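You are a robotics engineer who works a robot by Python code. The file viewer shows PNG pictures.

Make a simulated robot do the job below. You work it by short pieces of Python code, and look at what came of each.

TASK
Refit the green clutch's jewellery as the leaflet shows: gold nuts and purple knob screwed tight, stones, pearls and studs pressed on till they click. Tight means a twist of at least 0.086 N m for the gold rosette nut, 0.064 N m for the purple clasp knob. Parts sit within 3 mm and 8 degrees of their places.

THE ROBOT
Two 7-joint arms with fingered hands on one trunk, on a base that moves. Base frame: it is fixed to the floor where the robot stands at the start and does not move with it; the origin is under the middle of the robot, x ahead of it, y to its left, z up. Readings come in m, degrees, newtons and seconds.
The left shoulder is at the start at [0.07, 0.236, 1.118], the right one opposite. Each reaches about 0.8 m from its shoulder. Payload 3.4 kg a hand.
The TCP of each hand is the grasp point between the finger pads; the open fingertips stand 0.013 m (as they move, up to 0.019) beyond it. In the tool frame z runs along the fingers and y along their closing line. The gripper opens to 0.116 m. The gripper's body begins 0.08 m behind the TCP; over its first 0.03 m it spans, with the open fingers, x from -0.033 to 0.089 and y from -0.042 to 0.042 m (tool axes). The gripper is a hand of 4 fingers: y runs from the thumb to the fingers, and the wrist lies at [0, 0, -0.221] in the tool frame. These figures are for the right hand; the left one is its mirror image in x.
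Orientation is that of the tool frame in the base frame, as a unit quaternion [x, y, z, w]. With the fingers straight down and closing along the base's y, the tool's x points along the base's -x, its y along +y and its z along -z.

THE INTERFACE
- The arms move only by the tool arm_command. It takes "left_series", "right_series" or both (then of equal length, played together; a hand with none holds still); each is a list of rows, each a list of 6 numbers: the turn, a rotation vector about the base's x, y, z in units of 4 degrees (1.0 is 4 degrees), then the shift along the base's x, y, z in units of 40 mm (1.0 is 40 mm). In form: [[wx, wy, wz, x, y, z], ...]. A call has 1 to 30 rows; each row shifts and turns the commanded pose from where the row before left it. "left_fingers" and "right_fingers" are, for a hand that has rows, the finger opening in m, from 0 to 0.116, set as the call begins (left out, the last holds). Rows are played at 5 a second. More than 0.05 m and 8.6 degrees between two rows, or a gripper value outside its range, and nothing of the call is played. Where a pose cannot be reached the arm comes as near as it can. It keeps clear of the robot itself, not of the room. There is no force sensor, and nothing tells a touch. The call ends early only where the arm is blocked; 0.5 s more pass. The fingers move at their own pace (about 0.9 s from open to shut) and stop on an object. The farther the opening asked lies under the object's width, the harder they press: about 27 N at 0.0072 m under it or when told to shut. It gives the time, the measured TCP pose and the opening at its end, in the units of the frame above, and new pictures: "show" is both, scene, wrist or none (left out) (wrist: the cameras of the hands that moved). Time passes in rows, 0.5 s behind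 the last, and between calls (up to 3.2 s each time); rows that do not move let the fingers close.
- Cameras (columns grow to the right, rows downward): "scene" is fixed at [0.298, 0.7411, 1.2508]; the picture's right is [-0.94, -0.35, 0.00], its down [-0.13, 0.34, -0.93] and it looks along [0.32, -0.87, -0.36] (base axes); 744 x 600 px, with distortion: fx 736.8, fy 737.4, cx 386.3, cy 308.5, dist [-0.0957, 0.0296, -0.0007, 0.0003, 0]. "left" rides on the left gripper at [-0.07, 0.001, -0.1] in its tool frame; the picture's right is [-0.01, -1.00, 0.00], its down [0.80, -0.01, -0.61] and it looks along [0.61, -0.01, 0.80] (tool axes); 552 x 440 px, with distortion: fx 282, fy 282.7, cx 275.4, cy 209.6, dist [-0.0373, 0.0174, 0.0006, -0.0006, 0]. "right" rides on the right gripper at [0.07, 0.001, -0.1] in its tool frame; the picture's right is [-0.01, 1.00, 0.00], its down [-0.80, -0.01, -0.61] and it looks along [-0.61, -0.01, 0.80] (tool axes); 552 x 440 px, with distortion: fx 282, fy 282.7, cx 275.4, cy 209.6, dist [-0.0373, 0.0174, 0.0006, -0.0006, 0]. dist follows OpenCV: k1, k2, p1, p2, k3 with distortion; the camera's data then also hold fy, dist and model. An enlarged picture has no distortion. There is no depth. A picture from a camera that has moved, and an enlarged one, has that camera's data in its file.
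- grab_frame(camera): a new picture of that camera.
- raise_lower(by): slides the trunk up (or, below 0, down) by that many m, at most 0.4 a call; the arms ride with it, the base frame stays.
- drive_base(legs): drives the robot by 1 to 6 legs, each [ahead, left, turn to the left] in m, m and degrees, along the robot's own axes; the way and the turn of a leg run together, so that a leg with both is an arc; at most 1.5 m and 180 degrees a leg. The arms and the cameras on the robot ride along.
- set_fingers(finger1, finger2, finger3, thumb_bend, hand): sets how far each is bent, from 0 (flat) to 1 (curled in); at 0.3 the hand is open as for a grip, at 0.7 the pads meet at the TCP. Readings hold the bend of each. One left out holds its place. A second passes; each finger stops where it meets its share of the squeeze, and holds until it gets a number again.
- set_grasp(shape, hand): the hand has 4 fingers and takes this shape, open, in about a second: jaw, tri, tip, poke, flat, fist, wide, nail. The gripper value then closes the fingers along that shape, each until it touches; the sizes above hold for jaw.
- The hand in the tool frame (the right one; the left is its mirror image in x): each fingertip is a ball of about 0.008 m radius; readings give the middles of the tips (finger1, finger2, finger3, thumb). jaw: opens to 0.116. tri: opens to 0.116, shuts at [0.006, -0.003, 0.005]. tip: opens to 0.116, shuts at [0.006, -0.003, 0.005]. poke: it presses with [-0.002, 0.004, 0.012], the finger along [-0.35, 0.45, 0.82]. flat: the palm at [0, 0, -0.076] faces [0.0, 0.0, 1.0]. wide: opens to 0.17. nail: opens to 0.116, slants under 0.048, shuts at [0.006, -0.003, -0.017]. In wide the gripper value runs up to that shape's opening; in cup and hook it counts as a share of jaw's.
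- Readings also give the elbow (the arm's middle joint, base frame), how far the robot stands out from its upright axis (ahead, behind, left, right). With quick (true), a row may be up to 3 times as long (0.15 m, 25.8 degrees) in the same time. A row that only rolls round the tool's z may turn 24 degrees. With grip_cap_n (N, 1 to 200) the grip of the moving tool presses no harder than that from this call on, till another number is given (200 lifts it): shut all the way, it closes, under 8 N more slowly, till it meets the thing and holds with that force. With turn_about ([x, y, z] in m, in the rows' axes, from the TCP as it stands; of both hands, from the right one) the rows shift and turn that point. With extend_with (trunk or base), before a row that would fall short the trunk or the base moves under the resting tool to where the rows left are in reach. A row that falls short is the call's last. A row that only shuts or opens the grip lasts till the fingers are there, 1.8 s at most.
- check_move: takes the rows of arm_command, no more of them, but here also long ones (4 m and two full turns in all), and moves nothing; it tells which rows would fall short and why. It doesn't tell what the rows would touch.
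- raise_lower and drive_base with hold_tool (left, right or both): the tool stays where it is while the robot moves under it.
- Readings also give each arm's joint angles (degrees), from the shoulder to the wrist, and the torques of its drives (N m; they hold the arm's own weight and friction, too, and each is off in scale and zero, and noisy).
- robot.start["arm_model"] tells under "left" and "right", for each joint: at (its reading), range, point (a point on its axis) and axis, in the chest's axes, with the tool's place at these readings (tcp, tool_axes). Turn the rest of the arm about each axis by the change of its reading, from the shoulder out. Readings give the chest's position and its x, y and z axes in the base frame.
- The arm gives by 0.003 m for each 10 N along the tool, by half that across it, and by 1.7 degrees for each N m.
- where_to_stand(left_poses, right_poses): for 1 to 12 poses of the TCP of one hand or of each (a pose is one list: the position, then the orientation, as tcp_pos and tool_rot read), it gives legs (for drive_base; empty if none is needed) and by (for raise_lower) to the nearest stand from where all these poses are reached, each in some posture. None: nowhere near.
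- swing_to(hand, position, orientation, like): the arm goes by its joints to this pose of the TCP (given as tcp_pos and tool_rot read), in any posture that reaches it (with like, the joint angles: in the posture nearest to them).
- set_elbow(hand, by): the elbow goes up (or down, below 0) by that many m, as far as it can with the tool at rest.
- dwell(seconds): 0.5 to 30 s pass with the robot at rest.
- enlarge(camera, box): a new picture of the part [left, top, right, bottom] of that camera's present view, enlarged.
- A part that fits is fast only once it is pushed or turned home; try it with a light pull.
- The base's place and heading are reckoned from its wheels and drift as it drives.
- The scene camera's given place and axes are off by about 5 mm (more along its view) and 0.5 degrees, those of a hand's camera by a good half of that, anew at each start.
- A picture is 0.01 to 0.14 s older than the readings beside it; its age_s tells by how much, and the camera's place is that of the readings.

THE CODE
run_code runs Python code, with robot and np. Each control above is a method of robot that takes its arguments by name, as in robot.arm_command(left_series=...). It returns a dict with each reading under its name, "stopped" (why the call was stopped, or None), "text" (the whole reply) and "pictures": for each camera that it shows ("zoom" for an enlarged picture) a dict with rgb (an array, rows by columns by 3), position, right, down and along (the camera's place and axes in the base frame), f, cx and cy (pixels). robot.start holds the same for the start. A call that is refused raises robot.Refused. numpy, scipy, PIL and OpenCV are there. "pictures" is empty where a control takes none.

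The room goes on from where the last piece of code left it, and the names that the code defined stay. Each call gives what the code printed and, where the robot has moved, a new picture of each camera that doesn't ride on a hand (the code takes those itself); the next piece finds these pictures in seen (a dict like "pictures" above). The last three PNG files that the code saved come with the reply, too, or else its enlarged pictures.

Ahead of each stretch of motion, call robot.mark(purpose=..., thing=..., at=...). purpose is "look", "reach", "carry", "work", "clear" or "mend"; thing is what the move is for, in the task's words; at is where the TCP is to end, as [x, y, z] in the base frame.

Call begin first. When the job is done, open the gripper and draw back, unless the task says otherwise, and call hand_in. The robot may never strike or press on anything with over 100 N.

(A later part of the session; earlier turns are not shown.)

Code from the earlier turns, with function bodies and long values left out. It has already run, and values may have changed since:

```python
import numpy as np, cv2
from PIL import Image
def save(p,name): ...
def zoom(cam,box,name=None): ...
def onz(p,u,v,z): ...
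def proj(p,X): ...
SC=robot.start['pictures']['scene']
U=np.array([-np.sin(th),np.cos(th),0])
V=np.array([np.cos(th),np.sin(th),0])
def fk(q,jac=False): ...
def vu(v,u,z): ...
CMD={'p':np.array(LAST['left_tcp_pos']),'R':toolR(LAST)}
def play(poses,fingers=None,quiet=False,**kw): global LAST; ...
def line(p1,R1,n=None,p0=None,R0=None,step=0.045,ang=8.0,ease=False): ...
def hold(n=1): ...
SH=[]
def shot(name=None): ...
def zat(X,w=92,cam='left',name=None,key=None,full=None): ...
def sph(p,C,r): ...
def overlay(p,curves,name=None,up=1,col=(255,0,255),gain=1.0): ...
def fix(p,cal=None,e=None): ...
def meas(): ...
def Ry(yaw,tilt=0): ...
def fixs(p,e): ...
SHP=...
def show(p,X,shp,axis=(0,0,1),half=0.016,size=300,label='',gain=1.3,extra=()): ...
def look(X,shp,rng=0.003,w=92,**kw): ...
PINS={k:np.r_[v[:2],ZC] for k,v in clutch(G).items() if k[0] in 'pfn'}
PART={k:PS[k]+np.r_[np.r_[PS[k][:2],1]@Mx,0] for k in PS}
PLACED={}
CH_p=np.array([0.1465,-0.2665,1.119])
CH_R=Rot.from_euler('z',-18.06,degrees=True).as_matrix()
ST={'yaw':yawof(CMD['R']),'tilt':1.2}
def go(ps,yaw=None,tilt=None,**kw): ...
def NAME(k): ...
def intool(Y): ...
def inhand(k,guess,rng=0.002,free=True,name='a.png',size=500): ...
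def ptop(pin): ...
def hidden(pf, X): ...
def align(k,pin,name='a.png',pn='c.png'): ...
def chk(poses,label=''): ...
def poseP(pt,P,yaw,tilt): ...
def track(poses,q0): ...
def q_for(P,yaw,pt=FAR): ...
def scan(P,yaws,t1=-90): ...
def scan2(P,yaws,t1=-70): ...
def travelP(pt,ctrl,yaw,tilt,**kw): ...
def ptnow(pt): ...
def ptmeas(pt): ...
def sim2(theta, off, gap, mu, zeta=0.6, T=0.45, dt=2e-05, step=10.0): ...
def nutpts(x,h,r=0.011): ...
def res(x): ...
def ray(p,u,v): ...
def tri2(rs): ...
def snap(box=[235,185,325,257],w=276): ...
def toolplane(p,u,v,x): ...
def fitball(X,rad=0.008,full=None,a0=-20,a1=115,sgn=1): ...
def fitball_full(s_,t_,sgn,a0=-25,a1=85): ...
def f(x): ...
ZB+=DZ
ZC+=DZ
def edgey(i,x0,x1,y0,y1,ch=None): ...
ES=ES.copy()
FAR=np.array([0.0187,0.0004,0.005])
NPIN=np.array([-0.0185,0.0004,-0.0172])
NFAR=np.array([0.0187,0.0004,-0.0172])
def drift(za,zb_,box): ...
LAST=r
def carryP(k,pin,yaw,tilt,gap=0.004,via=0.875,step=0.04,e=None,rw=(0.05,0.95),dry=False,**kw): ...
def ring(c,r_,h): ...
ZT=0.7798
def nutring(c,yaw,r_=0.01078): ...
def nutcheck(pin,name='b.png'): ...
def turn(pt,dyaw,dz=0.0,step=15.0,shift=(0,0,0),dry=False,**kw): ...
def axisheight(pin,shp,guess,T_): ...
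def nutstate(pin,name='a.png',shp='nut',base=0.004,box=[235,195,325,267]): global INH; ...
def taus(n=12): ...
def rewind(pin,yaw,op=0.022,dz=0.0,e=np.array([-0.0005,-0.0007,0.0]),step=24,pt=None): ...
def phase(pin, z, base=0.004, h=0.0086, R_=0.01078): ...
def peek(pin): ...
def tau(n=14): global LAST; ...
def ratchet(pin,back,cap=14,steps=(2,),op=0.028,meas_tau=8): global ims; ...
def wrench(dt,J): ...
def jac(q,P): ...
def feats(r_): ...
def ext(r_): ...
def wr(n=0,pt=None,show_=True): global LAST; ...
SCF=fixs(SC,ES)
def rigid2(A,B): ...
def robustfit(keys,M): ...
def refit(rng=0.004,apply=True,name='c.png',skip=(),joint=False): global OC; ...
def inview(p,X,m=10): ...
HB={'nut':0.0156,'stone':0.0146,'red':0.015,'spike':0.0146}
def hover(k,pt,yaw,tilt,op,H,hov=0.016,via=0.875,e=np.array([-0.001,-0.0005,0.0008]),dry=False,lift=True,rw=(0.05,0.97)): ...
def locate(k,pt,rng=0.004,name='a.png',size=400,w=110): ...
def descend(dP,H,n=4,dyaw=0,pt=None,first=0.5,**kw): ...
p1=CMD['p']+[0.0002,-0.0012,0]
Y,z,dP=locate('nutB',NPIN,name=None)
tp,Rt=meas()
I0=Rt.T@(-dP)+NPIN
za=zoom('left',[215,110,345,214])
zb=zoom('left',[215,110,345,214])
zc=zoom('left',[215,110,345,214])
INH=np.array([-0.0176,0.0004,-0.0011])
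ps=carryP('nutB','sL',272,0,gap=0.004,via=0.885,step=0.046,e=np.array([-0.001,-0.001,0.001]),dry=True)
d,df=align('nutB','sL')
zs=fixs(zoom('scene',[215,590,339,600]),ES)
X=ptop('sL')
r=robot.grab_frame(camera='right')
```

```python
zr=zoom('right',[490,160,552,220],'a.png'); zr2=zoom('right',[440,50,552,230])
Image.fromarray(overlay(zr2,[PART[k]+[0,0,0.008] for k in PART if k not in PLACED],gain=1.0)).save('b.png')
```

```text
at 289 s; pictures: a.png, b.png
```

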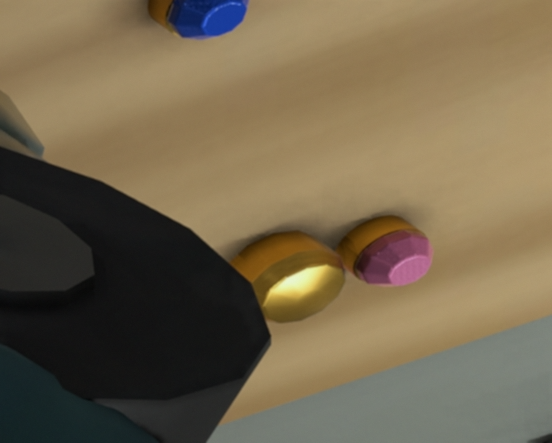

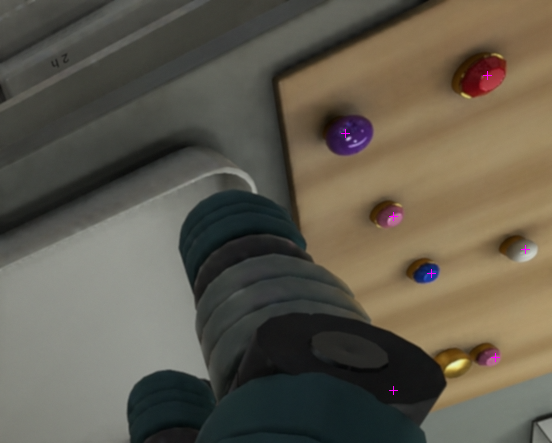

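```python
pk=onz(zr,396,268,ZB+0.0121); nb=onz(zr,298,290,ZB+0.013); print(pk-PART['pink1'], (nb-pk)*1e3,np.linalg.norm((nb-pk)[:2]))
PART['nutB']=np.r_[(PART['pink1']+nb-pk)[:2],ZB]; print(PART['nutB'][:2]@V[:2],PART['nutB'][:2]@U[:2])
def tryq(P,yaw,tilt,pt,q0,n=14):
    p1,R1=poseP(pt,P,yaw,tilt); pp,RR=fk(q0); p0=CH_p+CH_R@pp; R0=CH_R@RR
    Q,e=track(line(p1,R1,n=n,p0=p0,R0=R0),q0); return Q[-1],e
qB=np.radians([76.6,12,-81,36,-102.5,83,0]); qL=np.radians([74.2,115.6,-93.9,69.6,-76.9,75.3,-40])
for yaw in (-60,-45,-30,0,45,65,80):
    q0=qB.copy(); q0[6]=np.radians(yaw-48); q,e=tryq(PART['nutB']+[0,0,0.008],yaw,-60,NFAR,q0); print('pick',yaw,np.round(q),round(e,4))
for yaw in (20,40,60,80,100,120):
    q0=qL.copy(); q0[6]=np.radians(yaw-120); q,e=tryq(ptop('sL')+[0,0,0.008],yaw,-60,NFAR,q0); print('sL',yaw,np.round(q),round(e,4))
```

```text
[-0.003  -0.0072  0.0121] [ -1.1828 -21.8872   0.9   ] 0.02191913086950873
0.706966105917087 -0.38403139371109857
pick -60 [  49.   57.  -72.   91.  -83.   16. -123.] 0.0
pick -45 [  37.   55.  -60.   98. -148.   22.  -58.] 0.0
pick -30 [  25.   46.  -46.  103. -164.   40.  -42.] 0.0414
pick 0 [  90.   33. -128.   99. -164.   70.   32.] 0.0
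pick 45 [  84.    8. -123.   65. -130.   94.   42.] 0.0
pick 65 [  76.   -6. -118.   31. -124.  100.   38.] 0.0
pick 80 [  74.  -11. -115.   17. -120.  106.   39.] 0.0258
sL 20 [  92.  147. -116.  103.  -61.    7. -129.] 0.0111
sL 40 [  98.  147. -118.  113. -164.   26.  -21.] 0.0272
sL 60 [  76.  133. -114.  117. -164.   52.   23.] 0.0632
sL 80 [  26.  120.  -83.  113. -152.   64.   52.] 0.0
sL 100 [  19.  113.  -69.  103. -132.   77.   51.] 0.0
sL 120 [  16.  103.  -59.   89. -120.   91.   49.] 0.0
at 289 s; pictures: none, as the robot has not moved
```

```python
HB['nut']=0.0092
ps=hover('nutB',NPIN,140,0,0.03,HB['nut'],hov=0.016,dry=True,e=np.array([0,-0.001,0.003]))
robot.mark(purpose='mend',thing=NAME('nutB'),at=[float(x) for x in ps[-1][0]])
r=go(ps,140,0,fingers=0.028)
Y,z,dP=locate('nutB',NPIN,rng=0.006); PART['nutB']=Y; save(SH[-1]['full'],'b.png')
Yp,zp,_=locate('pink1',NPIN,rng=0.005,name='c.png'); PART['pink1']=Yp; print((Yp-Y)*1e3)
PINS['tmp']=Y; print('corners',phase('tmp',zat(Y+[0,0,0.007],w=110,full=fix(SH[-1]['full'])),base=0)); del PINS['tmp']
```

```text
t 294.1 tcp [0.7781, -0.2628, 0.7968] err mm [-0.1  0.6  2. ] rot err [-0.07  0.15  0.38] yaw 140.4 open 0.0271 stop None
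   q [77.0, 25.0, -83.6, 54.9, -100.0, 83.9, 98.3] tau [12.55, 0.24, 4.4, 0.61, 0.05, 0.17, -0.01] elb z 1.0566 chest z 1.1124
nutB moved mm [ 1.8 -3.9  0. ] score 0.4 pinch-part [-3.2  5.3 24.2] reading dz 0.1 size dz 2.1
pink1 moved mm [ 0.8 -3.   0. ] score 0.54 pinch-part [ -3.4 -17.4  24.2] reading dz 0.1 size dz 1.3
[ 0.1498 22.7366  0.    ]
corners 6.5
at 294 s; pictures: scene, a.png, b.png, c.png
```

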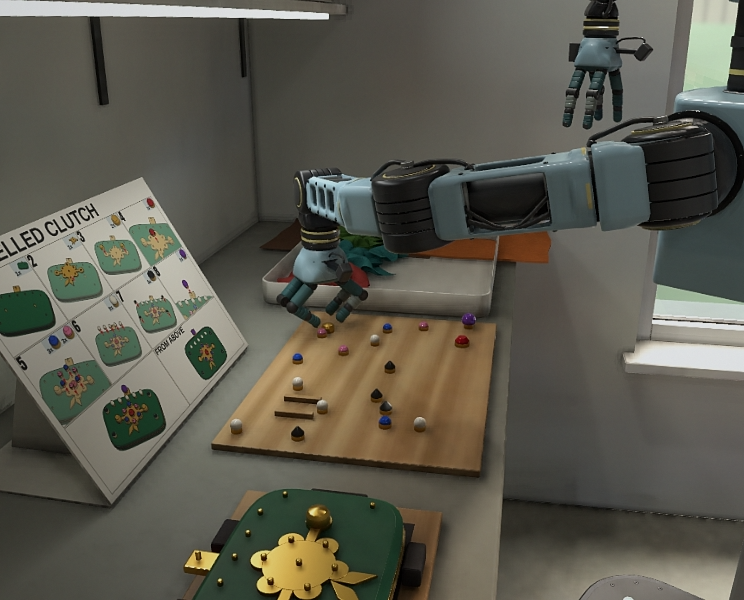

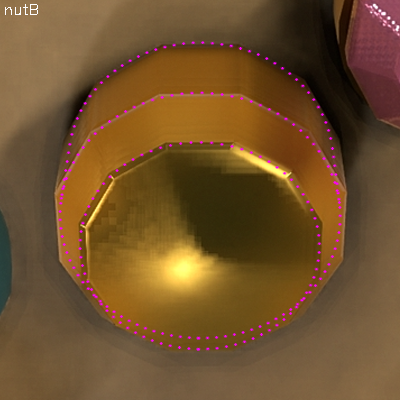

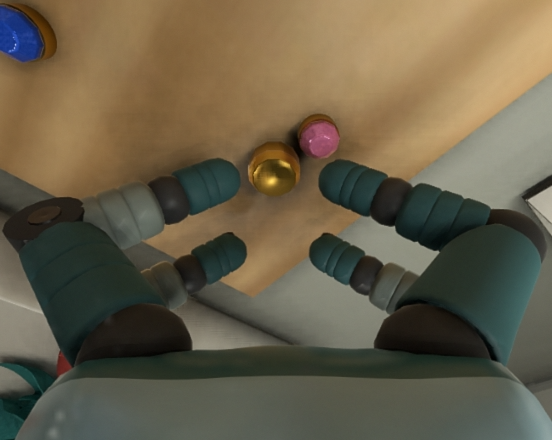

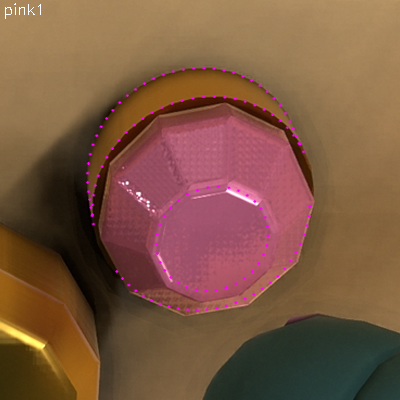

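```python
PART['nutB'][2]=ZB+0.0012
Y,z,dP=locate('nutB',NPIN,name=None); PART['nutB']=Y
r=descend(dP,0.0112,n=6,dyaw=-28.5,first=0.6)
Y,z,dP=locate('nutB',NPIN); wr(1,NPIN); print(r['left_fingertips']); save(SH[-1]['full'],'b.png')
```

```text
nutB moved mm [-0.4  0.4  0. ] score 0.44 pinch-part [-2.8  4.9 23. ] reading dz 0.1 size dz 0.7
Traceback (most recent call last):
  File "code173", line 3, in <module>
    r=descend(dP,0.0112,n=6,dyaw=-28.5,first=0.6)
  File "code165", line 5, in descend
    return go(ps,y0+dyaw,ST['tilt'],**kw)
  File "code79", line 44, in go
    r=play(ps,**kw)
  File "code12", line 21, in play
    r=robot.arm_command(**a); LAST=r
Refused: row 2 steps farther than a row can; nothing moved
at 294 s; pictures: scene, 973_zoom.png
```

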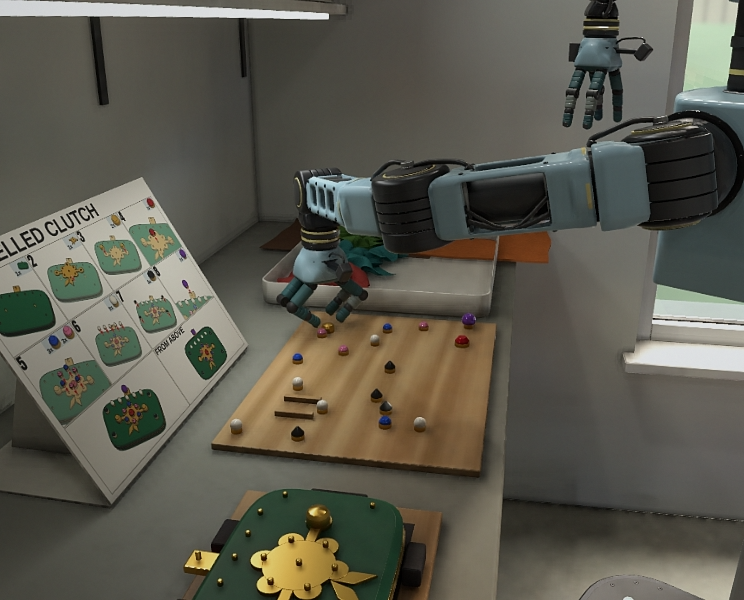

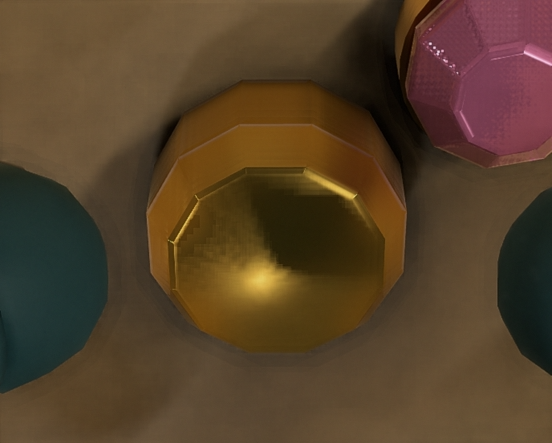

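```python
d=np.array([0,0,0.0112])-dP; P0=ptnow(NPIN)
ps=[poseP(NPIN,P0+np.r_[d[:2]*a,d[2]*b],140-28.5*a,0) for a,b in ((0.25,0),(0.53,0.03),(0.81,0.15),(1,0.45),(1,0.82),(1,1))]
r=go(ps,111.5,0)
Y,z,dP=locate('nutB',NPIN); wr(1,NPIN); print(r['left_fingertips']); save(SH[-1]['full'],'b.png')
```

```text
t 295.6 tcp [0.7737, -0.2732, 0.7837] err mm [-0.   0.5  0.7] rot err [0.26 0.38 0.1 ] yaw 111.6 open 0.0271 stop None
   q [76.5, 23.1, -85.0, 53.6, -99.7, 82.7, 70.3] tau [11.99, 0.9, 5.03, 0.57, -0.03, 0.06, 0.13] elb z 1.0551 chest z 1.1124
nutB moved mm [-1.2  0.3  0. ] score 0.43 pinch-part [-0.3 -0.9 11.2] reading dz -1.3 size dz -0.6
   force on world N [0.4 0.3 0.6] twist 0.043 +- 0.028
[[-0.0191, 0.023, -0.0173], [0.0188, 0.0217, -0.0159], [0.0192, -0.0215, -0.017], [-0.019, -0.0216, -0.0168]]
at 296 s; pictures: scene, a.png, b.png
```

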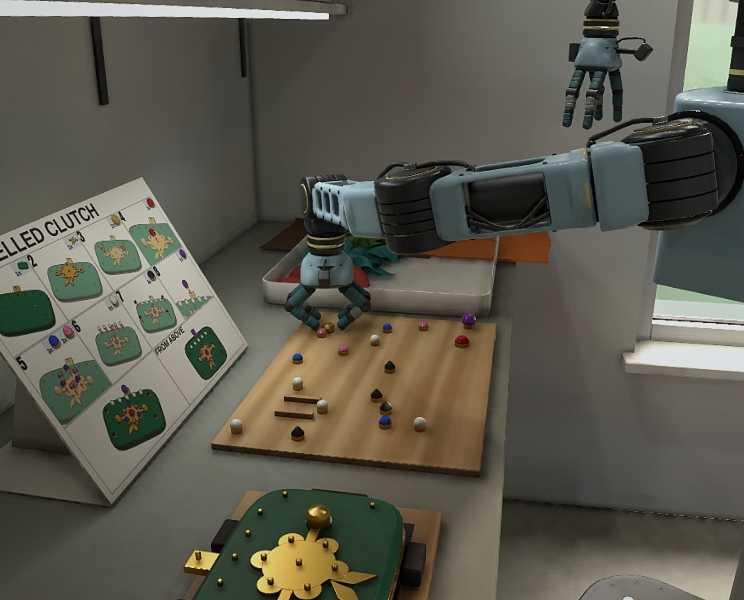

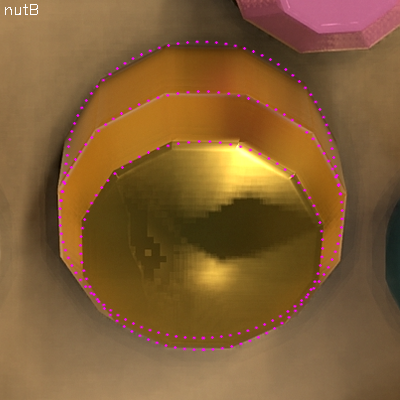

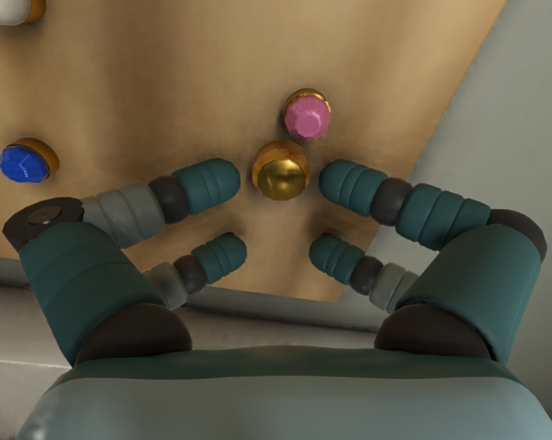

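```python
PART['nutB']=Y
p1=CMD['p']+[0.0003,0.0006,-0.0038]
r=play(line(p1,CMD['R'],n=2)); print(r['left_fingertips'])
Y,z,dP=locate('nutB',NPIN,name=None); wr(2,NPIN)
u,v=proj(SCF,Y+[0,0,0.012]); zs=fixs(zoom('scene',[u-36,v-29,u+36,v+29]),ES); tp,Rt=meas()
Image.fromarray(overlay(zs,[sph(zs,tp+Rt@np.array(t_),0.0076) for t_ in LAST['left_fingertips']]+nutring(Y,ST['yaw'])[:2],gain=1.4)).save('b.png'); zoom('left',[215,110,345,214],'a.png')
```

```text
t 297.0 tcp [0.7734, -0.2724, 0.782] err mm [-0.6  0.7  2.8] rot err [0.16 0.44 0.1 ] yaw 111.6 open 0.0273 stop None
   q [76.2, 22.6, -85.0, 52.7, -99.8, 82.3, 69.9] tau [11.31, -0.8, 3.95, -0.01, 0.13, -0.06, 0.01] elb z 1.0545 chest z 1.112
[[-0.0191, 0.023, -0.0173], [0.0188, 0.0212, -0.0169], [0.0186, -0.0231, -0.0176], [-0.019, -0.0216, -0.0168]]
nutB moved mm [2.7 0.  0. ] score 0.41 pinch-part [ 0.2 -0.9  8.3] reading dz -0.1 size dz -0.2
   force on world N [ 0.5 -0.5 -1.8] twist 0.052 +- 0.023
at 298 s; pictures: scene, b.png, a.png
```

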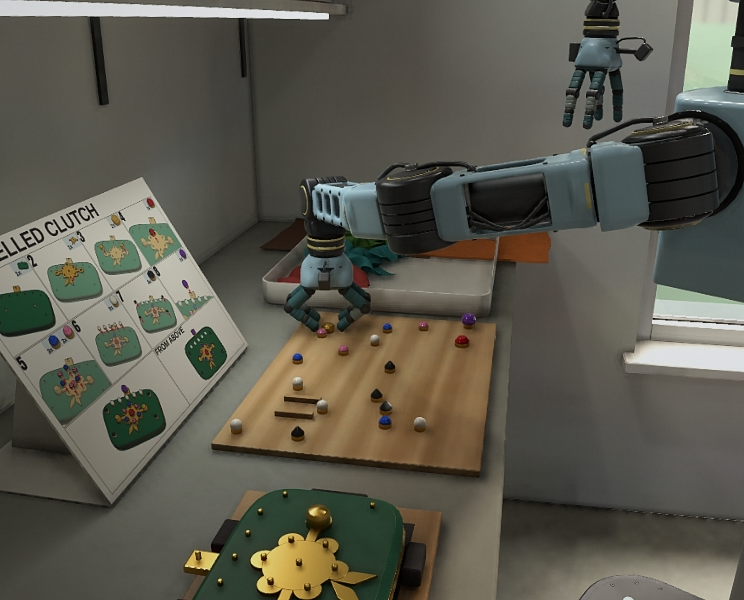

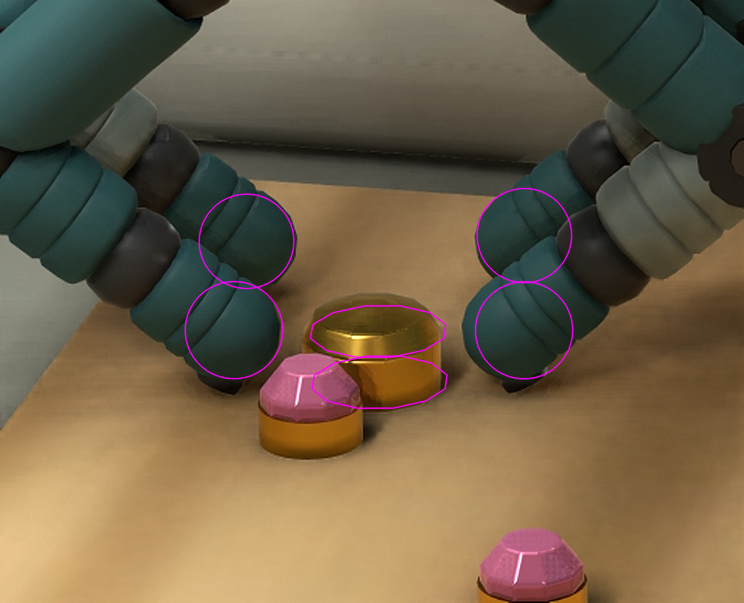

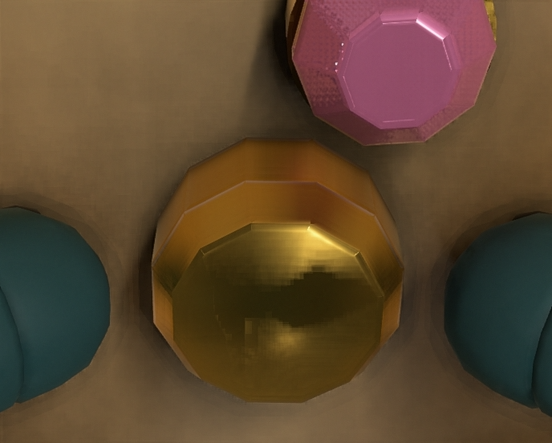

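```python
p1=CMD['p']+[-0.0005,0.0012,0]
r=play([(p1,CMD['R'])]*2,quiet=True)
r=play(hold(5),fingers=0.0,grip_cap_n=12); print(r['left_fingertips'])
Y,z,dP=locate('nutB',NPIN,name=None); tp,Rt=meas(); I0=intool(Y); za=zoom('left',[215,110,345,214])
robot.mark(purpose='carry',thing=NAME('nutB'),at=[float(x) for x in CMD['p']+[0,0,0.008]])
r=play(line(CMD['p']+[0,0,0.009],CMD['R'],n=2)); print(r['left_fingertips']); shot()
zb=zoom('left',[215,110,345,214]); Image.fromarray(np.hstack([za['rgb'],zb['rgb']])).save('a.png')
I,z=inhand('nutB',I0,free=False,name=None); I2,z=inhand('nutB',I0,free=True,name=None)
zs=fixs(zoom('scene',[u-36,v-29,u+36,v+29],'b.png'),ES); wr(2,NPIN)
```

```text
t 300.2 tcp [0.7738, -0.2713, 0.7815] err mm [0.3 0.6 2.3] rot err [0.26 0.38 0.1 ] yaw 111.6 open 0.0115 stop None
   q [76.2, 22.9, -85.1, 53.2, -99.9, 82.3, 70.2] tau [12.04, -0.2, 4.71, 0.37, 0.05, 0.03, 0.0] elb z 1.0509 chest z 1.1115
[[-0.0189, 0.0161, -0.0184], [0.0193, 0.0062, -0.0191], [0.0194, -0.0061, -0.0189], [-0.0193, -0.016, -0.0184]]
nutB moved mm [1.6 0.1 0. ] score 0.4 pinch-part [ 0.1 -0.2  7.6] reading dz 0.2 size dz -0.6
t 301.1 tcp [0.7739, -0.2718, 0.7895] err mm [0.4 0.1 1.3] rot err [0.26 0.38 0.1 ] yaw 111.6 open 0.0114 stop None
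   q [76.9, 23.4, -84.8, 54.2, -99.6, 83.3, 70.5] tau [13.12, -0.12, 4.94, 0.46, 0.03, 0.23, -0.08] elb z 1.0549 chest z 1.1115
[[-0.0189, 0.0161, -0.0184], [0.0188, 0.0043, -0.0201], [0.0194, -0.0061, -0.0189], [-0.0193, -0.016, -0.0184]]
nutB in tool [-18.85   0.4   -9.64] change [-0.18 -0.02  0.  ] score 0.4
nutB in tool [-18.43   0.38  -8.93] change [ 0.24 -0.04  0.71] score 0.42
   force on world N [0.  0.3 1.5] twist -0.028 +- 0.023
at 302 s; pictures: scene, a.png, b.png
```

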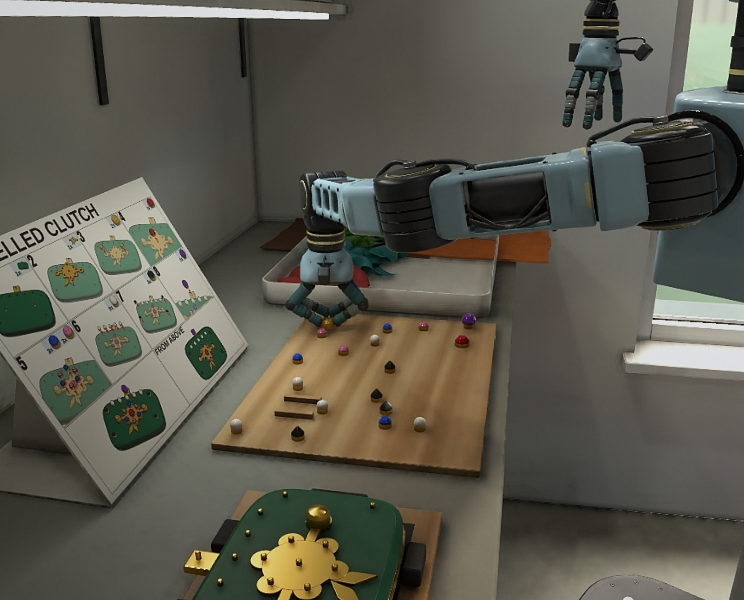

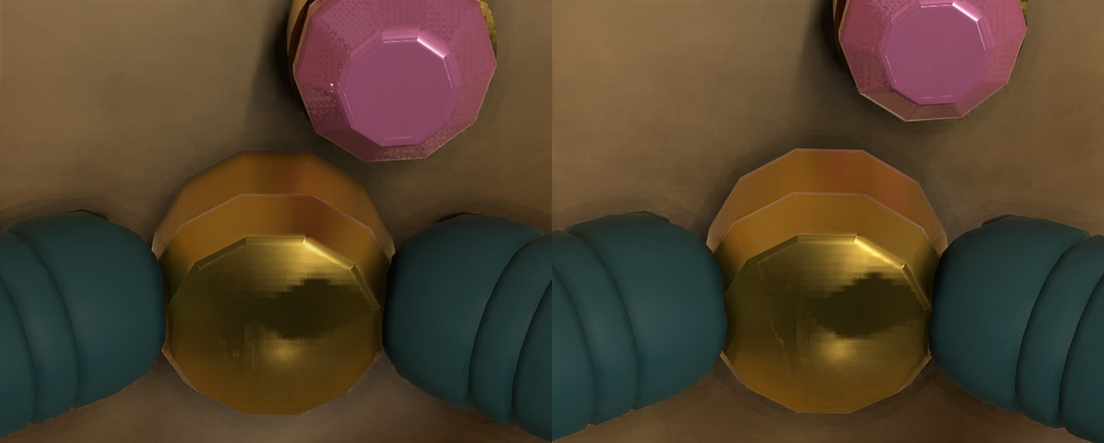

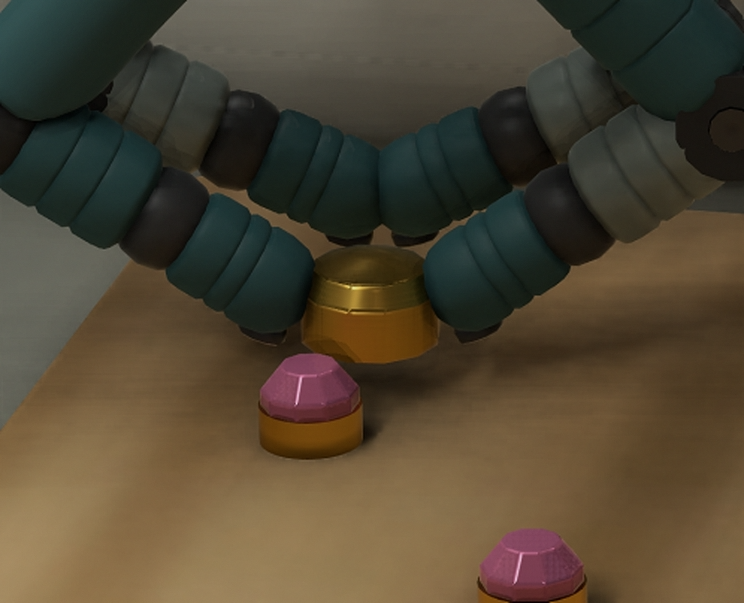

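```python
HOLD='nutB'; INH=np.array([-0.0186,0.0004,-0.0092])
def carry2(k,pin,yaw,tilt,gap=0.004,up=0.012,via=0.872,step=0.035,e=np.array([0,-0.0005,0.0012]),dry=False,rw=(0.06,0.95)):
    end=ptop(pin)+[0,0,gap]-e; p0=ptnow(INH); pa=p0+[0,0,up]; mid=(p0+end)/2; mid[2]=via; mid+=V*max(0,0.58-mid@V)
    ctrl=[pa,pa+[0,0,0.04],mid,np.r_[end[:2],via+0.025],np.r_[end[:2],via+0.01],end]
    ps=[(p0+[0,0,up*a]-CMD['R']@INH,CMD['R']) for a in ((0.4,1) if up>0 else ())]+travelP(INH,ctrl,yaw,tilt,k=3,step=step,rot_window=rw)
    if dry: return ps
    robot.mark(purpose='carry',thing=NAME(k),at=[float(x) for x in ptop(pin)-Ry(yaw,tilt)@INH])
    return go(ps,yaw,tilt)
ps=carry2('nutB','sL',272,0,dry=True); print(len(ps))
for p_,R_ in ps: 
    q_=p_+R_@INH; print(np.round([q_[:2]@V[:2],q_[:2]@U[:2],q_[2]-ZB],3),end=' ')
zc=zoom('left',[215,110,345,214]); dr=drift(zb,zc,(190,140,360,290)); print(dr)
if abs(dr[1])<2:
    r=carry2('nutB','sL',272,0); print(r['left_fingertips'])
    d,df=align('nutB','sL'); 
    zs=fixs(zoom('scene',[215,590,339,600]),ES); X=ptop('sL')
    Image.fromarray(overlay(zs,[X]+nutring(X+d,272)[:2],gain=1.4)).save('b.png')
```

```text
27
[ 0.709 -0.386  0.012] [ 0.709 -0.386  0.02 ] [ 0.708 -0.383  0.026] [ 0.706 -0.369  0.034] [ 0.701 -0.347  0.041] [ 0.695 -0.317  0.048] [ 0.689 -0.287  0.053] [ 0.683 -0.256  0.058] [ 0.677 -0.226  0.062] [ 0.671 -0.195  0.065] [ 0.665 -0.164  0.069] [ 0.659 -0.134  0.072] [ 0.653 -0.103  0.075] [ 0.646 -0.072  0.077] [ 0.64  -0.041  0.08 ] [ 0.634 -0.011  0.082] [0.628 0.02  0.084] [0.622 0.051 0.086] [0.616 0.082 0.087] [0.61  0.113 0.089] [0.603 0.143 0.089] [0.597 0.174 0.089] [0.591 0.205 0.088] [0.585 0.236 0.085] [0.581 0.258 0.078] [0.579 0.266 0.065] [0.579 0.266 0.057] (np.float64(-0.01), np.float64(-0.02), 0.998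)
t 308.8 tcp [0.5192, 0.3823, 0.8393] err mm [-2.5 -0.5  1.7] rot err [-0.08 -0.08  0.43] yaw -87.6 open 0.0 stop None
   q [74.2, 115.7, -95.7, 69.9, -76.2, 73.7, 152.3] tau [-1.29, 3.65, 5.49, -1.66, -0.01, 0.01, 0.11] elb z 1.1386 chest z 1.1166
[[-0.0192, 0.0045, -0.0192], [0.0182, 0.0049, -0.0168], [0.0196, -0.005, -0.0172], [-0.0188, -0.0057, -0.0187]]
cam corr mm [-0.37 -0.39 -0.19] mrad [-0.  -0.   0.2] pins {'p2': 0.08, 'r60': 0.12, 'r120': 0.05}
in hand change (same height) [-2.3   1.07  0.  ] 0.18 free [-2.17  0.76 -0.12] 0.18
part bottom - pin top mm [-2.1  -3.02  3.76] free [-2.42 -2.91  3.88]
at 309 s; pictures: scene, c.png, a.png, b.png
```

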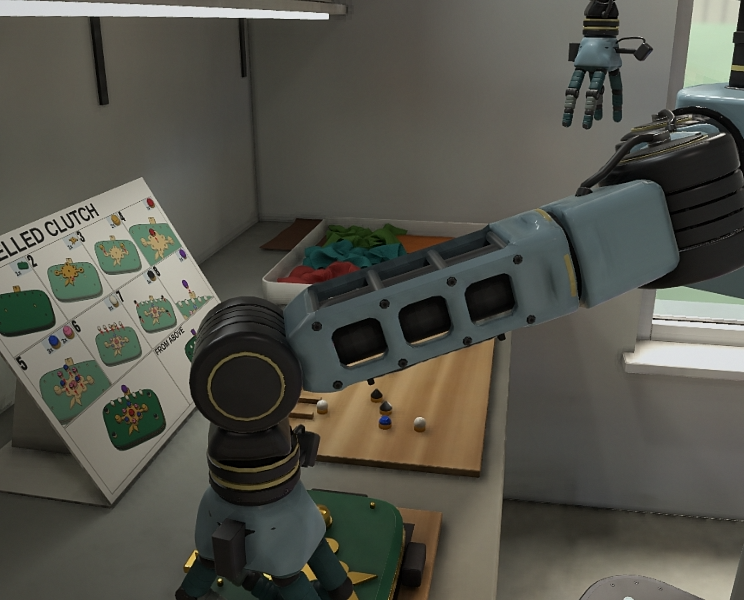

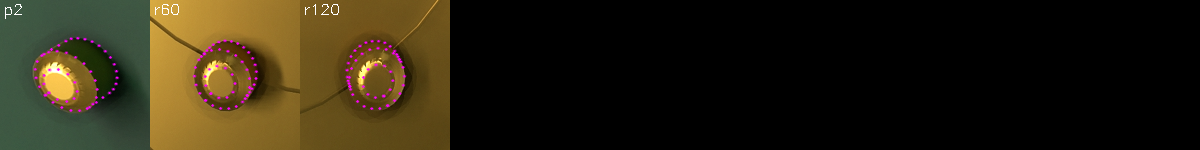

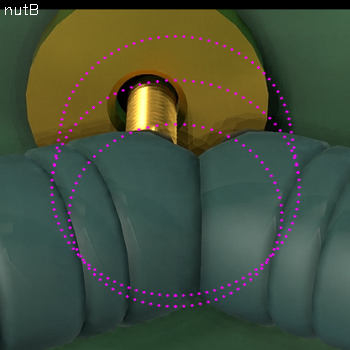

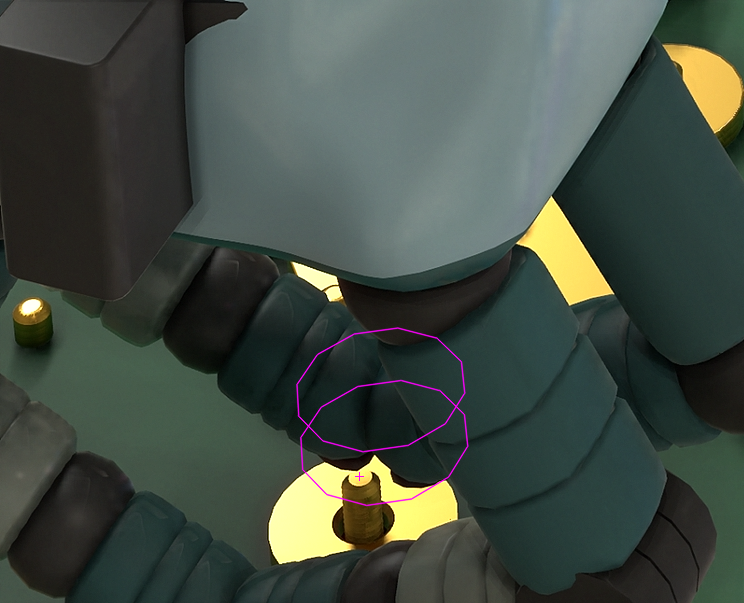

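```python
HOLD=None
shot('a.png'); zoom('scene',[170,290,510,600],'b.png'); zr2=zoom('right',[440,50,552,230],'c.png'); print(LAST['text'])
```

```text
time: 308.8
left_tcp_pos: [0.5192, 0.3823, 0.8393]
left_tool_rot: [0.692, 0.722, 0.0, 0.001]
left_opening: 0.0
left_shape: nail
left_bend: [0.77, 0.77, 0.77, 0.54]
left_fingertips: [[-0.0192, 0.0045, -0.0192], [0.0182, 0.0049, -0.0168], [0.0196, -0.005, -0.0172], [-0.0188, -0.0057, -0.0187]]
left_joint angles: [74.2, 115.7, -95.7, 69.9, -76.2, 73.7, 152.3]
left_joint torques: [-1.29, 3.65, 5.49, -1.66, -0.01, 0.01, 0.11]
left_elbow: [0.278, 0.214, 1.1386]
right_tcp_pos: [0.4157, -0.6135, 1.1056]
right_tool_rot: [0.158, 0.987, 0.001, -0.001]
right_opening: 0.1159
right_shape: jaw
right_bend: [0.3, 0.3, 0.3, 0.3]
right_fingertips: [[0.0192, 0.0664, 0.0045], [-0.0194, 0.066, 0.0047], [-0.0189, -0.0658, 0.0055], [0.0185, -0.0662, 0.0048]]
right_joint angles: [-1.1, 140.2, 23.9, 114.3, -36.4, 84.5, 123.3]
right_joint torques: [4.21, 4.07, 3.53, -2.83, 0.01, 0.05, -0.07]
right_elbow: [0.1136, -0.6755, 1.3361]
left joints allow a turn about the tool's z of: [320.0, -20.0]
trunk travel left (down, up): [-0.621, 0.319]
robot x, y, heading: [0.1434, -0.269, -17.9]
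stands out: [0.414, 0.263, 0.783, 0.477]
chest position: [0.1458, -0.2648, 1.1166]
chest axes: [[0.9507, -0.31, -0.0008], [0.31, 0.9507, -0.0012], [0.0011, 0.0009, 1.0]]
at 309 s; pictures: a.png, b.png, c.png
```

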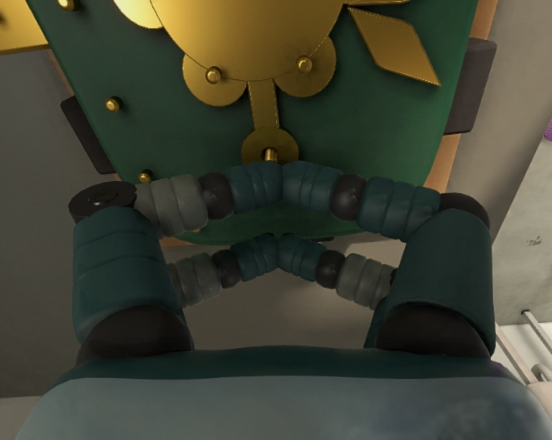

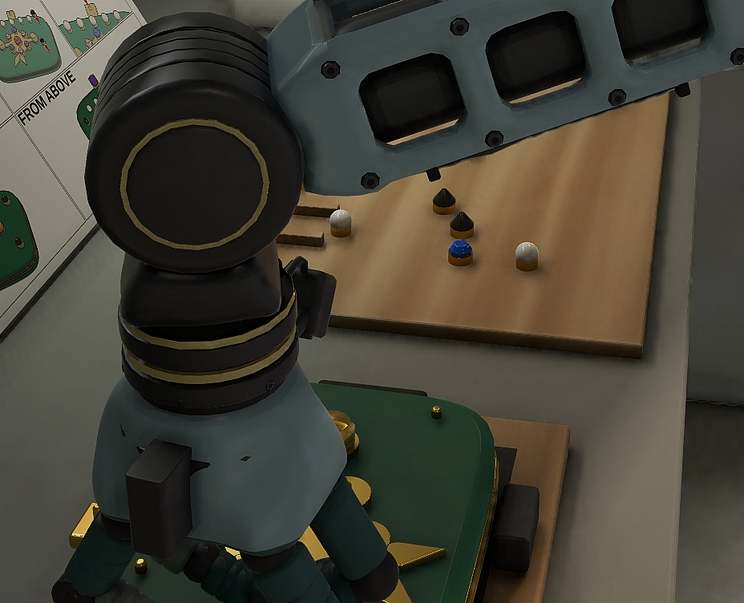

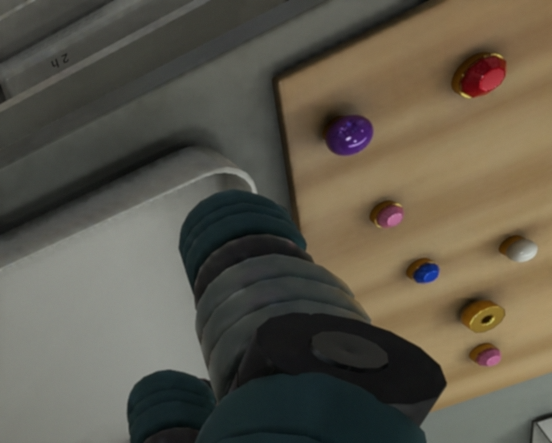

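```python
zr=zoom('right',[505,150,552,210],'a.png')
for nm,uv,h in (('nut',(483,317),0.0135),('pink1',(489,356),0.0121),('blue1',(428,273),0.0121)):
    q=onz(zr2,*uv,ZB+h); print(nm,np.round([q[:2]@V[:2],q[:2]@U[:2]],4))
print('pink1 known',PART['pink1'][:2]@V[:2],PART['pink1'][:2]@U[:2])
pf=fix(SH[67]['full']); pf2=fix(SH[69]['full'])
K_=lambda p:np.array([[p['f'],0,p['cx']],[0,p['fy'],p['cy']],[0,0,1]])
def rayd(p,u,v):
    if 'dist' in p and p['dist'] is not None:
        n=cv2.undistortPoints(np.array([[[u,v]]],float),K_(p),np.array(p['dist'],float)).ravel(); d=n[0]*np.array(p['right'])+n[1]*np.array(p['down'])+np.array(p['along']); return np.array(p['position']),d/np.linalg.norm(d)
    return ray(p,u,v)
Image.fromarray(cv2.resize(np.ascontiguousarray(SH[67]['full']['rgb'][0:60,0:380]),None,fx=3,fy=3,interpolation=cv2.INTER_CUBIC)).save('b.png')
Image.fromarray(cv2.resize(np.ascontiguousarray(SC['rgb'][470:560,220:460]),None,fx=4,fy=4,interpolation=cv2.INTER_CUBIC)).save('c.png')
```

```text
nut [ 0.6631 -0.3744]
pink1 [ 0.7041 -0.3691]
blue1 [ 0.6083 -0.406 ]
pink1 known 0.7122235442846345 -0.365789386158982
at 309 s; pictures: a.png, b.png, c.png
```

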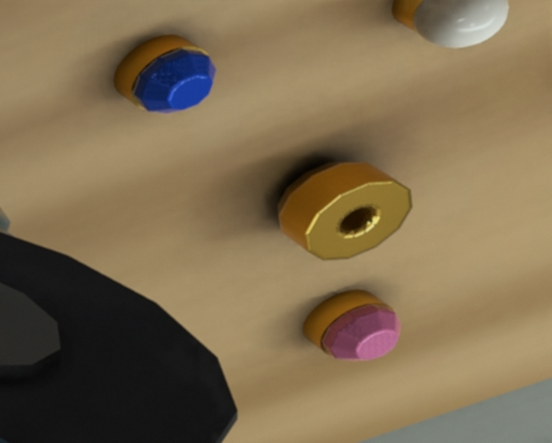

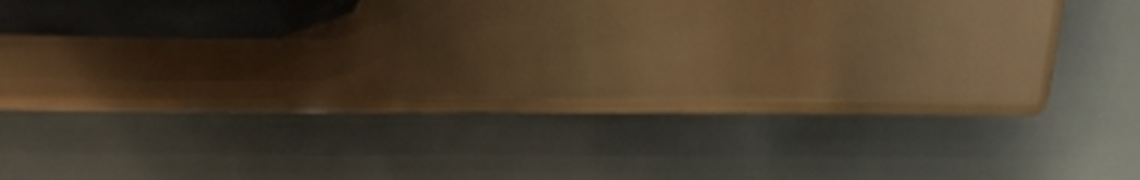

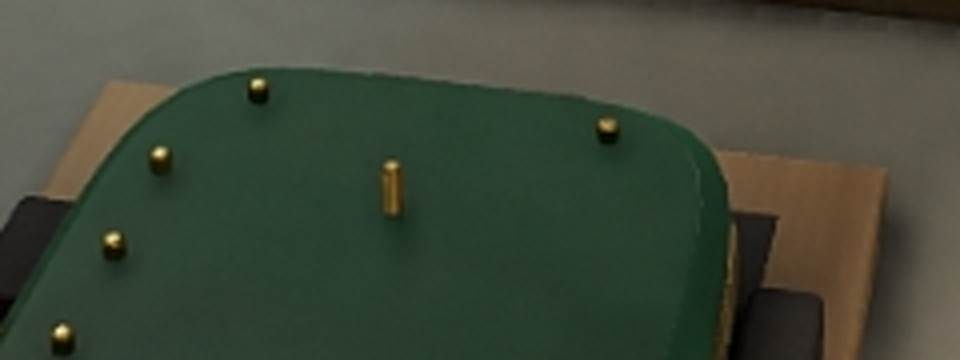

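```python
Xc,e=tri2([rayd(pf,1047/3-0.33,113/3-0.33),rayd(SCF,220+106/4-0.37,470+79/4-0.37)]); print('corner',Xc[:2]@V[:2],Xc[:2]@U[:2],(Xc[2]-ZT)*1e3,e)
def onzd(p,u,v,z):
    o,d=rayd(p,u,v); return o+d*(z-o[2])/d[2]
for uv,zz in (((2,36.3),Xc[2]),((200,37.3),Xc[2]),((95,12.5),Xc[2]),((95,12.5),Xc[2]+0.02)): q=onzd(pf,*uv,zz); print(np.round([q[:2]@V[:2],q[:2]@U[:2]],4))
PART['nutB']=vu(0.6631+0.0068,-0.3744+0.0036,ZB+0.0008)
print({k:(round(float(np.linalg.norm((X-PART['nutB'])[:2])*1e3)),round(float(np.degrees(np.arctan2(*(X-PART['nutB'])[1::-1]))))) for k,X in PART.items() if np.linalg.norm(X-PART['nutB'])<0.1})
qM=np.radians([69.8,97.7,-86.9,98.4,-84.2,70.1,27.2])
for v_ in (0.62,0.635,0.65):
    for t_ in (-74,-80):
        q,e=tryq(vu(v_,0.064,ZT+0.0225),100,t_,NFAR,qM); print(v_,t_,np.round(q),round(e,4))
```

```text
corner 0.6843358947705273 0.05427252797179147 13.097351275563218 [np.float64(0.08858424566428752), np.float64(0.08858424566403841)]
[0.5635 0.0534]
[0.6326 0.0536]
[0.5989 0.0607]
[0.6097 0.0636]
{'nutB': (0, 0), 'pink1': (43, 17), 'pink2': (66, 106), 'blue1': (65, -141), 'pearl1': (52, 164)}
0.62 -74 [  80.   69. -124.   97. -133.  115.   66.] 0.0067
0.62 -80 [  86.   62. -136.   93. -127.  115.   70.] 0.0065
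0.635 -74 [  78.   68. -121.   93. -134.  115.   63.] 0.0017
0.635 -80 [  83.   62. -132.   89. -129.  115.   67.] 0.004
0.65 -74 [  78.   66. -120.   89. -134.  114.   61.] 0.0
0.65 -80 [  81.   61. -128.   85. -131.  115.   64.] 0.0014
at 309 s; pictures: none, as the robot has not moved
```

```python
robot.mark(purpose='mend',thing=NAME('nutB'),at=[float(x) for x in PART['nutB']+[0,0,0.015]])
r=play(line(CMD['p']+[0,0,0.04],CMD['R'],n=2),quiet=True)
LAST=robot.set_grasp(shape='jaw',hand='left')
ps=hover('nutB',FAR,105,2,0.03,0.0106,hov=0.016,dry=True,e=np.array([0,0,0.002]),lift=False)
r=go(ps,105,2,fingers=0.029,grip_cap_n=200)
def locinv(k,pt,rng=0.005,name='a.png'):
    shot(); Y,sc,z=look(PART[k],SHP['inv'],rng=rng,w=110); tp,Rt=meas(); zr=(np.array(LAST['left_tcp_pos'])-tp)[2]
    print(k,'moved mm',np.round((Y-PART[k])*1e3,1),'score',round(sc,2),'pinch-part',np.round((tp+Rt@pt-Y)*1e3,1),'reading dz',round(zr*1e3,1))
    if name: Image.fromarray(show(z,Y,SHP['inv'],size=400,label=k)).save(name)
    return Y,z,tp+Rt@pt-Y+[0,0,zr*0.5]
Y,z,dP=locinv('nutB',FAR,rng=0.006); save(SH[-1]['full'],'b.png'); save(z,'c.png')
```

```text
t 317.1 tcp [0.7197, -0.2271, 0.8227] err mm [-0.8  0.9  3.2] rot err [-0.05  0.02  0.37] yaw 105.4 open 0.0293 stop None
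   q [73.9, 42.7, -79.9, 85.0, -101.1, 86.0, 74.8] tau [11.28, 1.1, 5.59, 0.49, 0.09, 0.17, 0.13] elb z 1.0593 chest z 1.1171
nutB moved mm [-2.4 -1.2  0. ] score 0.57 pinch-part [-0.4  1.1 27.1] reading dz 0.6
at 317 s; pictures: scene, a.png, b.png, c.png
```

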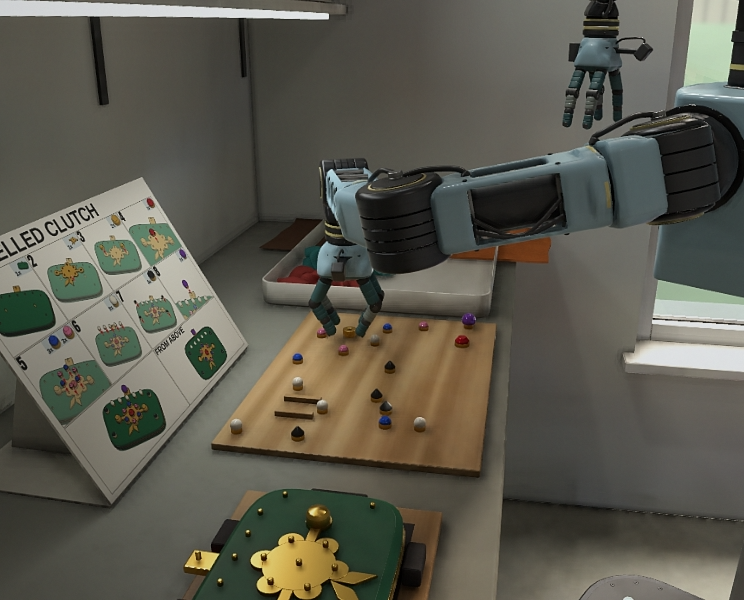

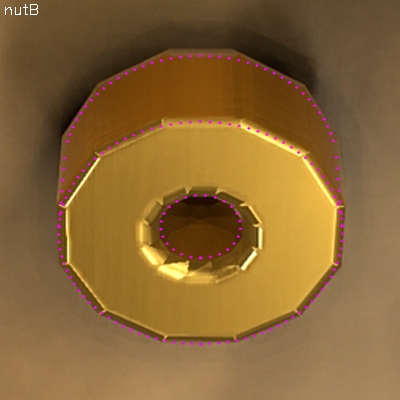

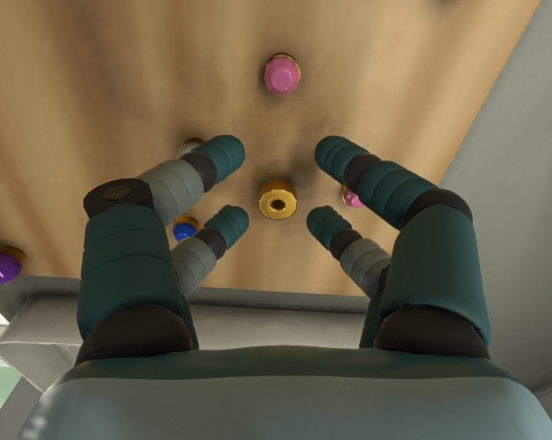

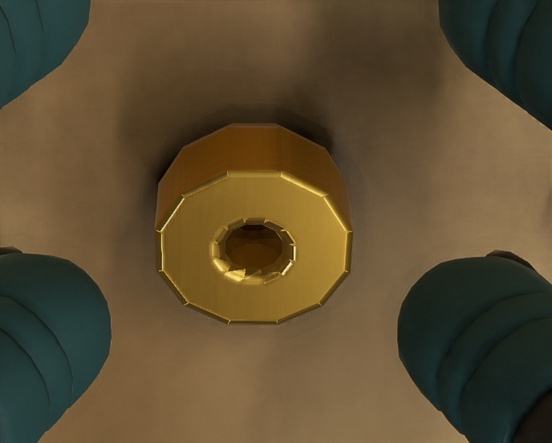

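```python
PART['nutB']=Y
r=descend(dP,0.0112,n=4,pt=FAR)
Y,z,dP=locinv('nutB',FAR,rng=0.003,name=None); wr(1,FAR); save(z,'a.png')
u,v=proj(SCF,Y+[0,0,0.012]); zs=fixs(zoom('scene',[u-36,v-29,u+36,v+29],'b.png'),ES)
```

```text
t 318.7 tcp [0.7194, -0.2291, 0.8047] err mm [-1.5 -0.1  1.4] rot err [-0.05  0.02  0.37] yaw 105.4 open 0.0293 stop None
   q [72.4, 42.0, -80.6, 83.7, -102.1, 84.2, 74.5] tau [10.04, 0.44, 5.59, 0.67, 0.05, 0.06, 0.07] elb z 1.0554 chest z 1.1171
nutB moved mm [ 1. -1.  0.] score 0.57 pinch-part [-0.1  0.2 11.2] reading dz -1.4
   force on world N [0.2 0.1 0.3] twist 0.022 +- 0.028
at 319 s; pictures: scene, a.png, b.png
```

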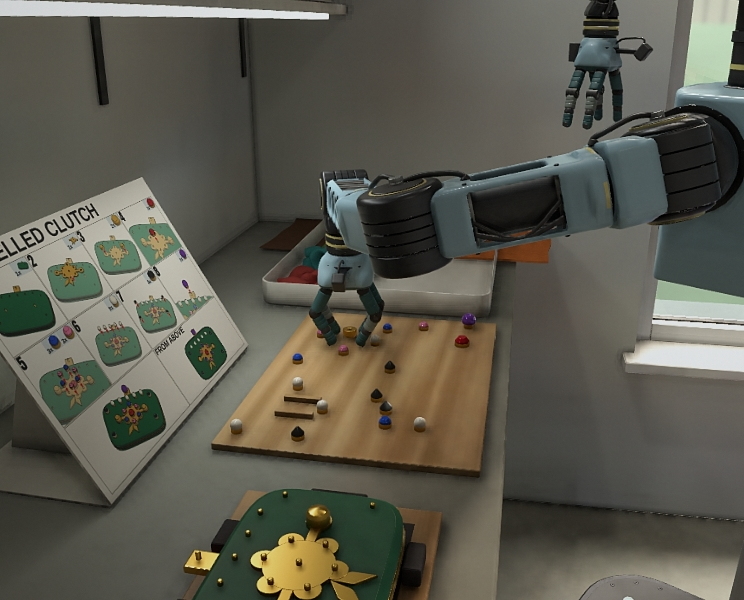

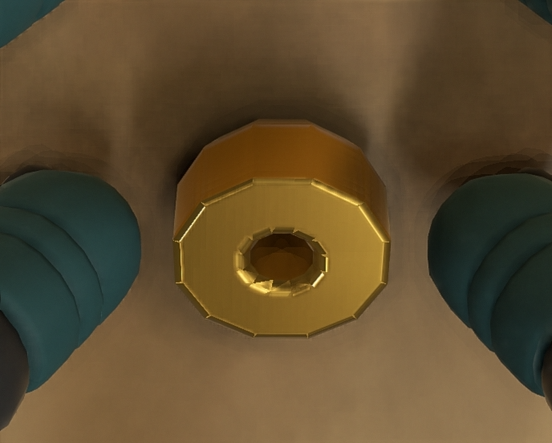

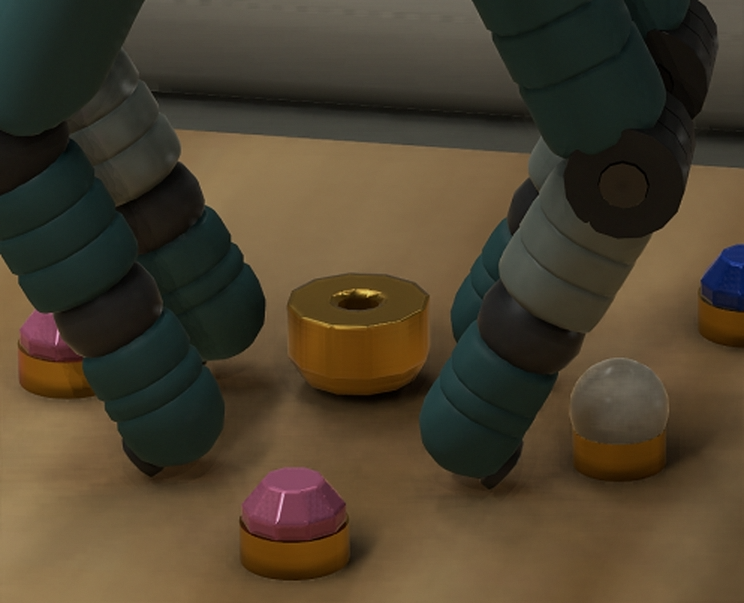

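```python
r=play(hold(4),fingers=0.0,grip_cap_n=5); print(r['left_fingertips'])
BF=[235,185,325,257]; ims=[]
def mon():
    global zprev
    z=zoom('left',BF); ims.append(cv2.resize(z['rgb'],(276,221)))
    dr=drift(zprev,z,(180,130,370,330)) if zprev is not None else None; zprev=z
    print('   t',LAST['time'],'drift',dr,np.round(np.array(LAST['left_fingertips'])[:,1:].ravel()*1e3,1)); return dr
zprev=None; mon()
robot.mark(purpose='mend',thing=NAME('nutB'),at=[float(x) for x in vu(0.655,0.045,0.82)])
P0=ptnow(FAR); r=play([poseP(FAR,P0+[0,0,0.024*a],105,2) for a in (0.25,0.65,0.9,1)],quiet=True); dr=mon()
P0=ptnow(FAR); P1=vu(0.664,-0.31,P0[2]+0.002)
ps=travelP(FAR,[P0,P1],101,2,k=2,step=0.015); print(len(ps)); r=go(ps,101,2); dr=mon()
Image.fromarray(np.hstack(ims)).save('a.png')
```

```text
t 324.9 tcp [0.7193, -0.2293, 0.8046] err mm [-1.6 -0.3  1.3] rot err [-0.05  0.02  0.37] yaw 105.4 open 0.0055 stop None
   q [72.4, 42.0, -80.6, 83.7, -102.1, 84.1, 74.5] tau [10.87, 1.05, 5.67, 0.75, -0.03, 0.0, -0.01] elb z 1.0554 chest z 1.1171
[[-0.0194, 0.0069, 0.0046], [0.0186, 0.0166, 0.0045], [0.0187, -0.0164, 0.0034], [-0.0189, -0.0066, 0.0036]]
   t 324.9 drift None [  6.9   4.6  16.6   4.5 -16.4   3.4  -6.6   3.6]
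   t 326.1 drift (np.float64(0.06), np.float64(-0.04), 0.963) [  6.9   4.6  16.6   4.5 -16.4   3.4  -6.6   3.6]
7
t 328.0 tcp [0.7044, -0.1683, 0.831] err mm [-0.8  0.6  1.7] rot err [0.28 0.14 0.28] yaw 101.3 open 0.0055 stop None
   q [72.7, 54.6, -78.6, 94.8, -99.5, 86.4, 68.6] tau [9.76, 1.45, 5.94, 0.65, 0.1, -0.02, 0.15] elb z 1.0698 chest z 1.1171
   t 328.0 drift (np.float64(0.48), np.float64(-0.04), 0.968) [  6.9   4.6  16.6   4.5 -16.4   3.4  -6.6   3.6]
at 328 s; pictures: scene, a.png
```

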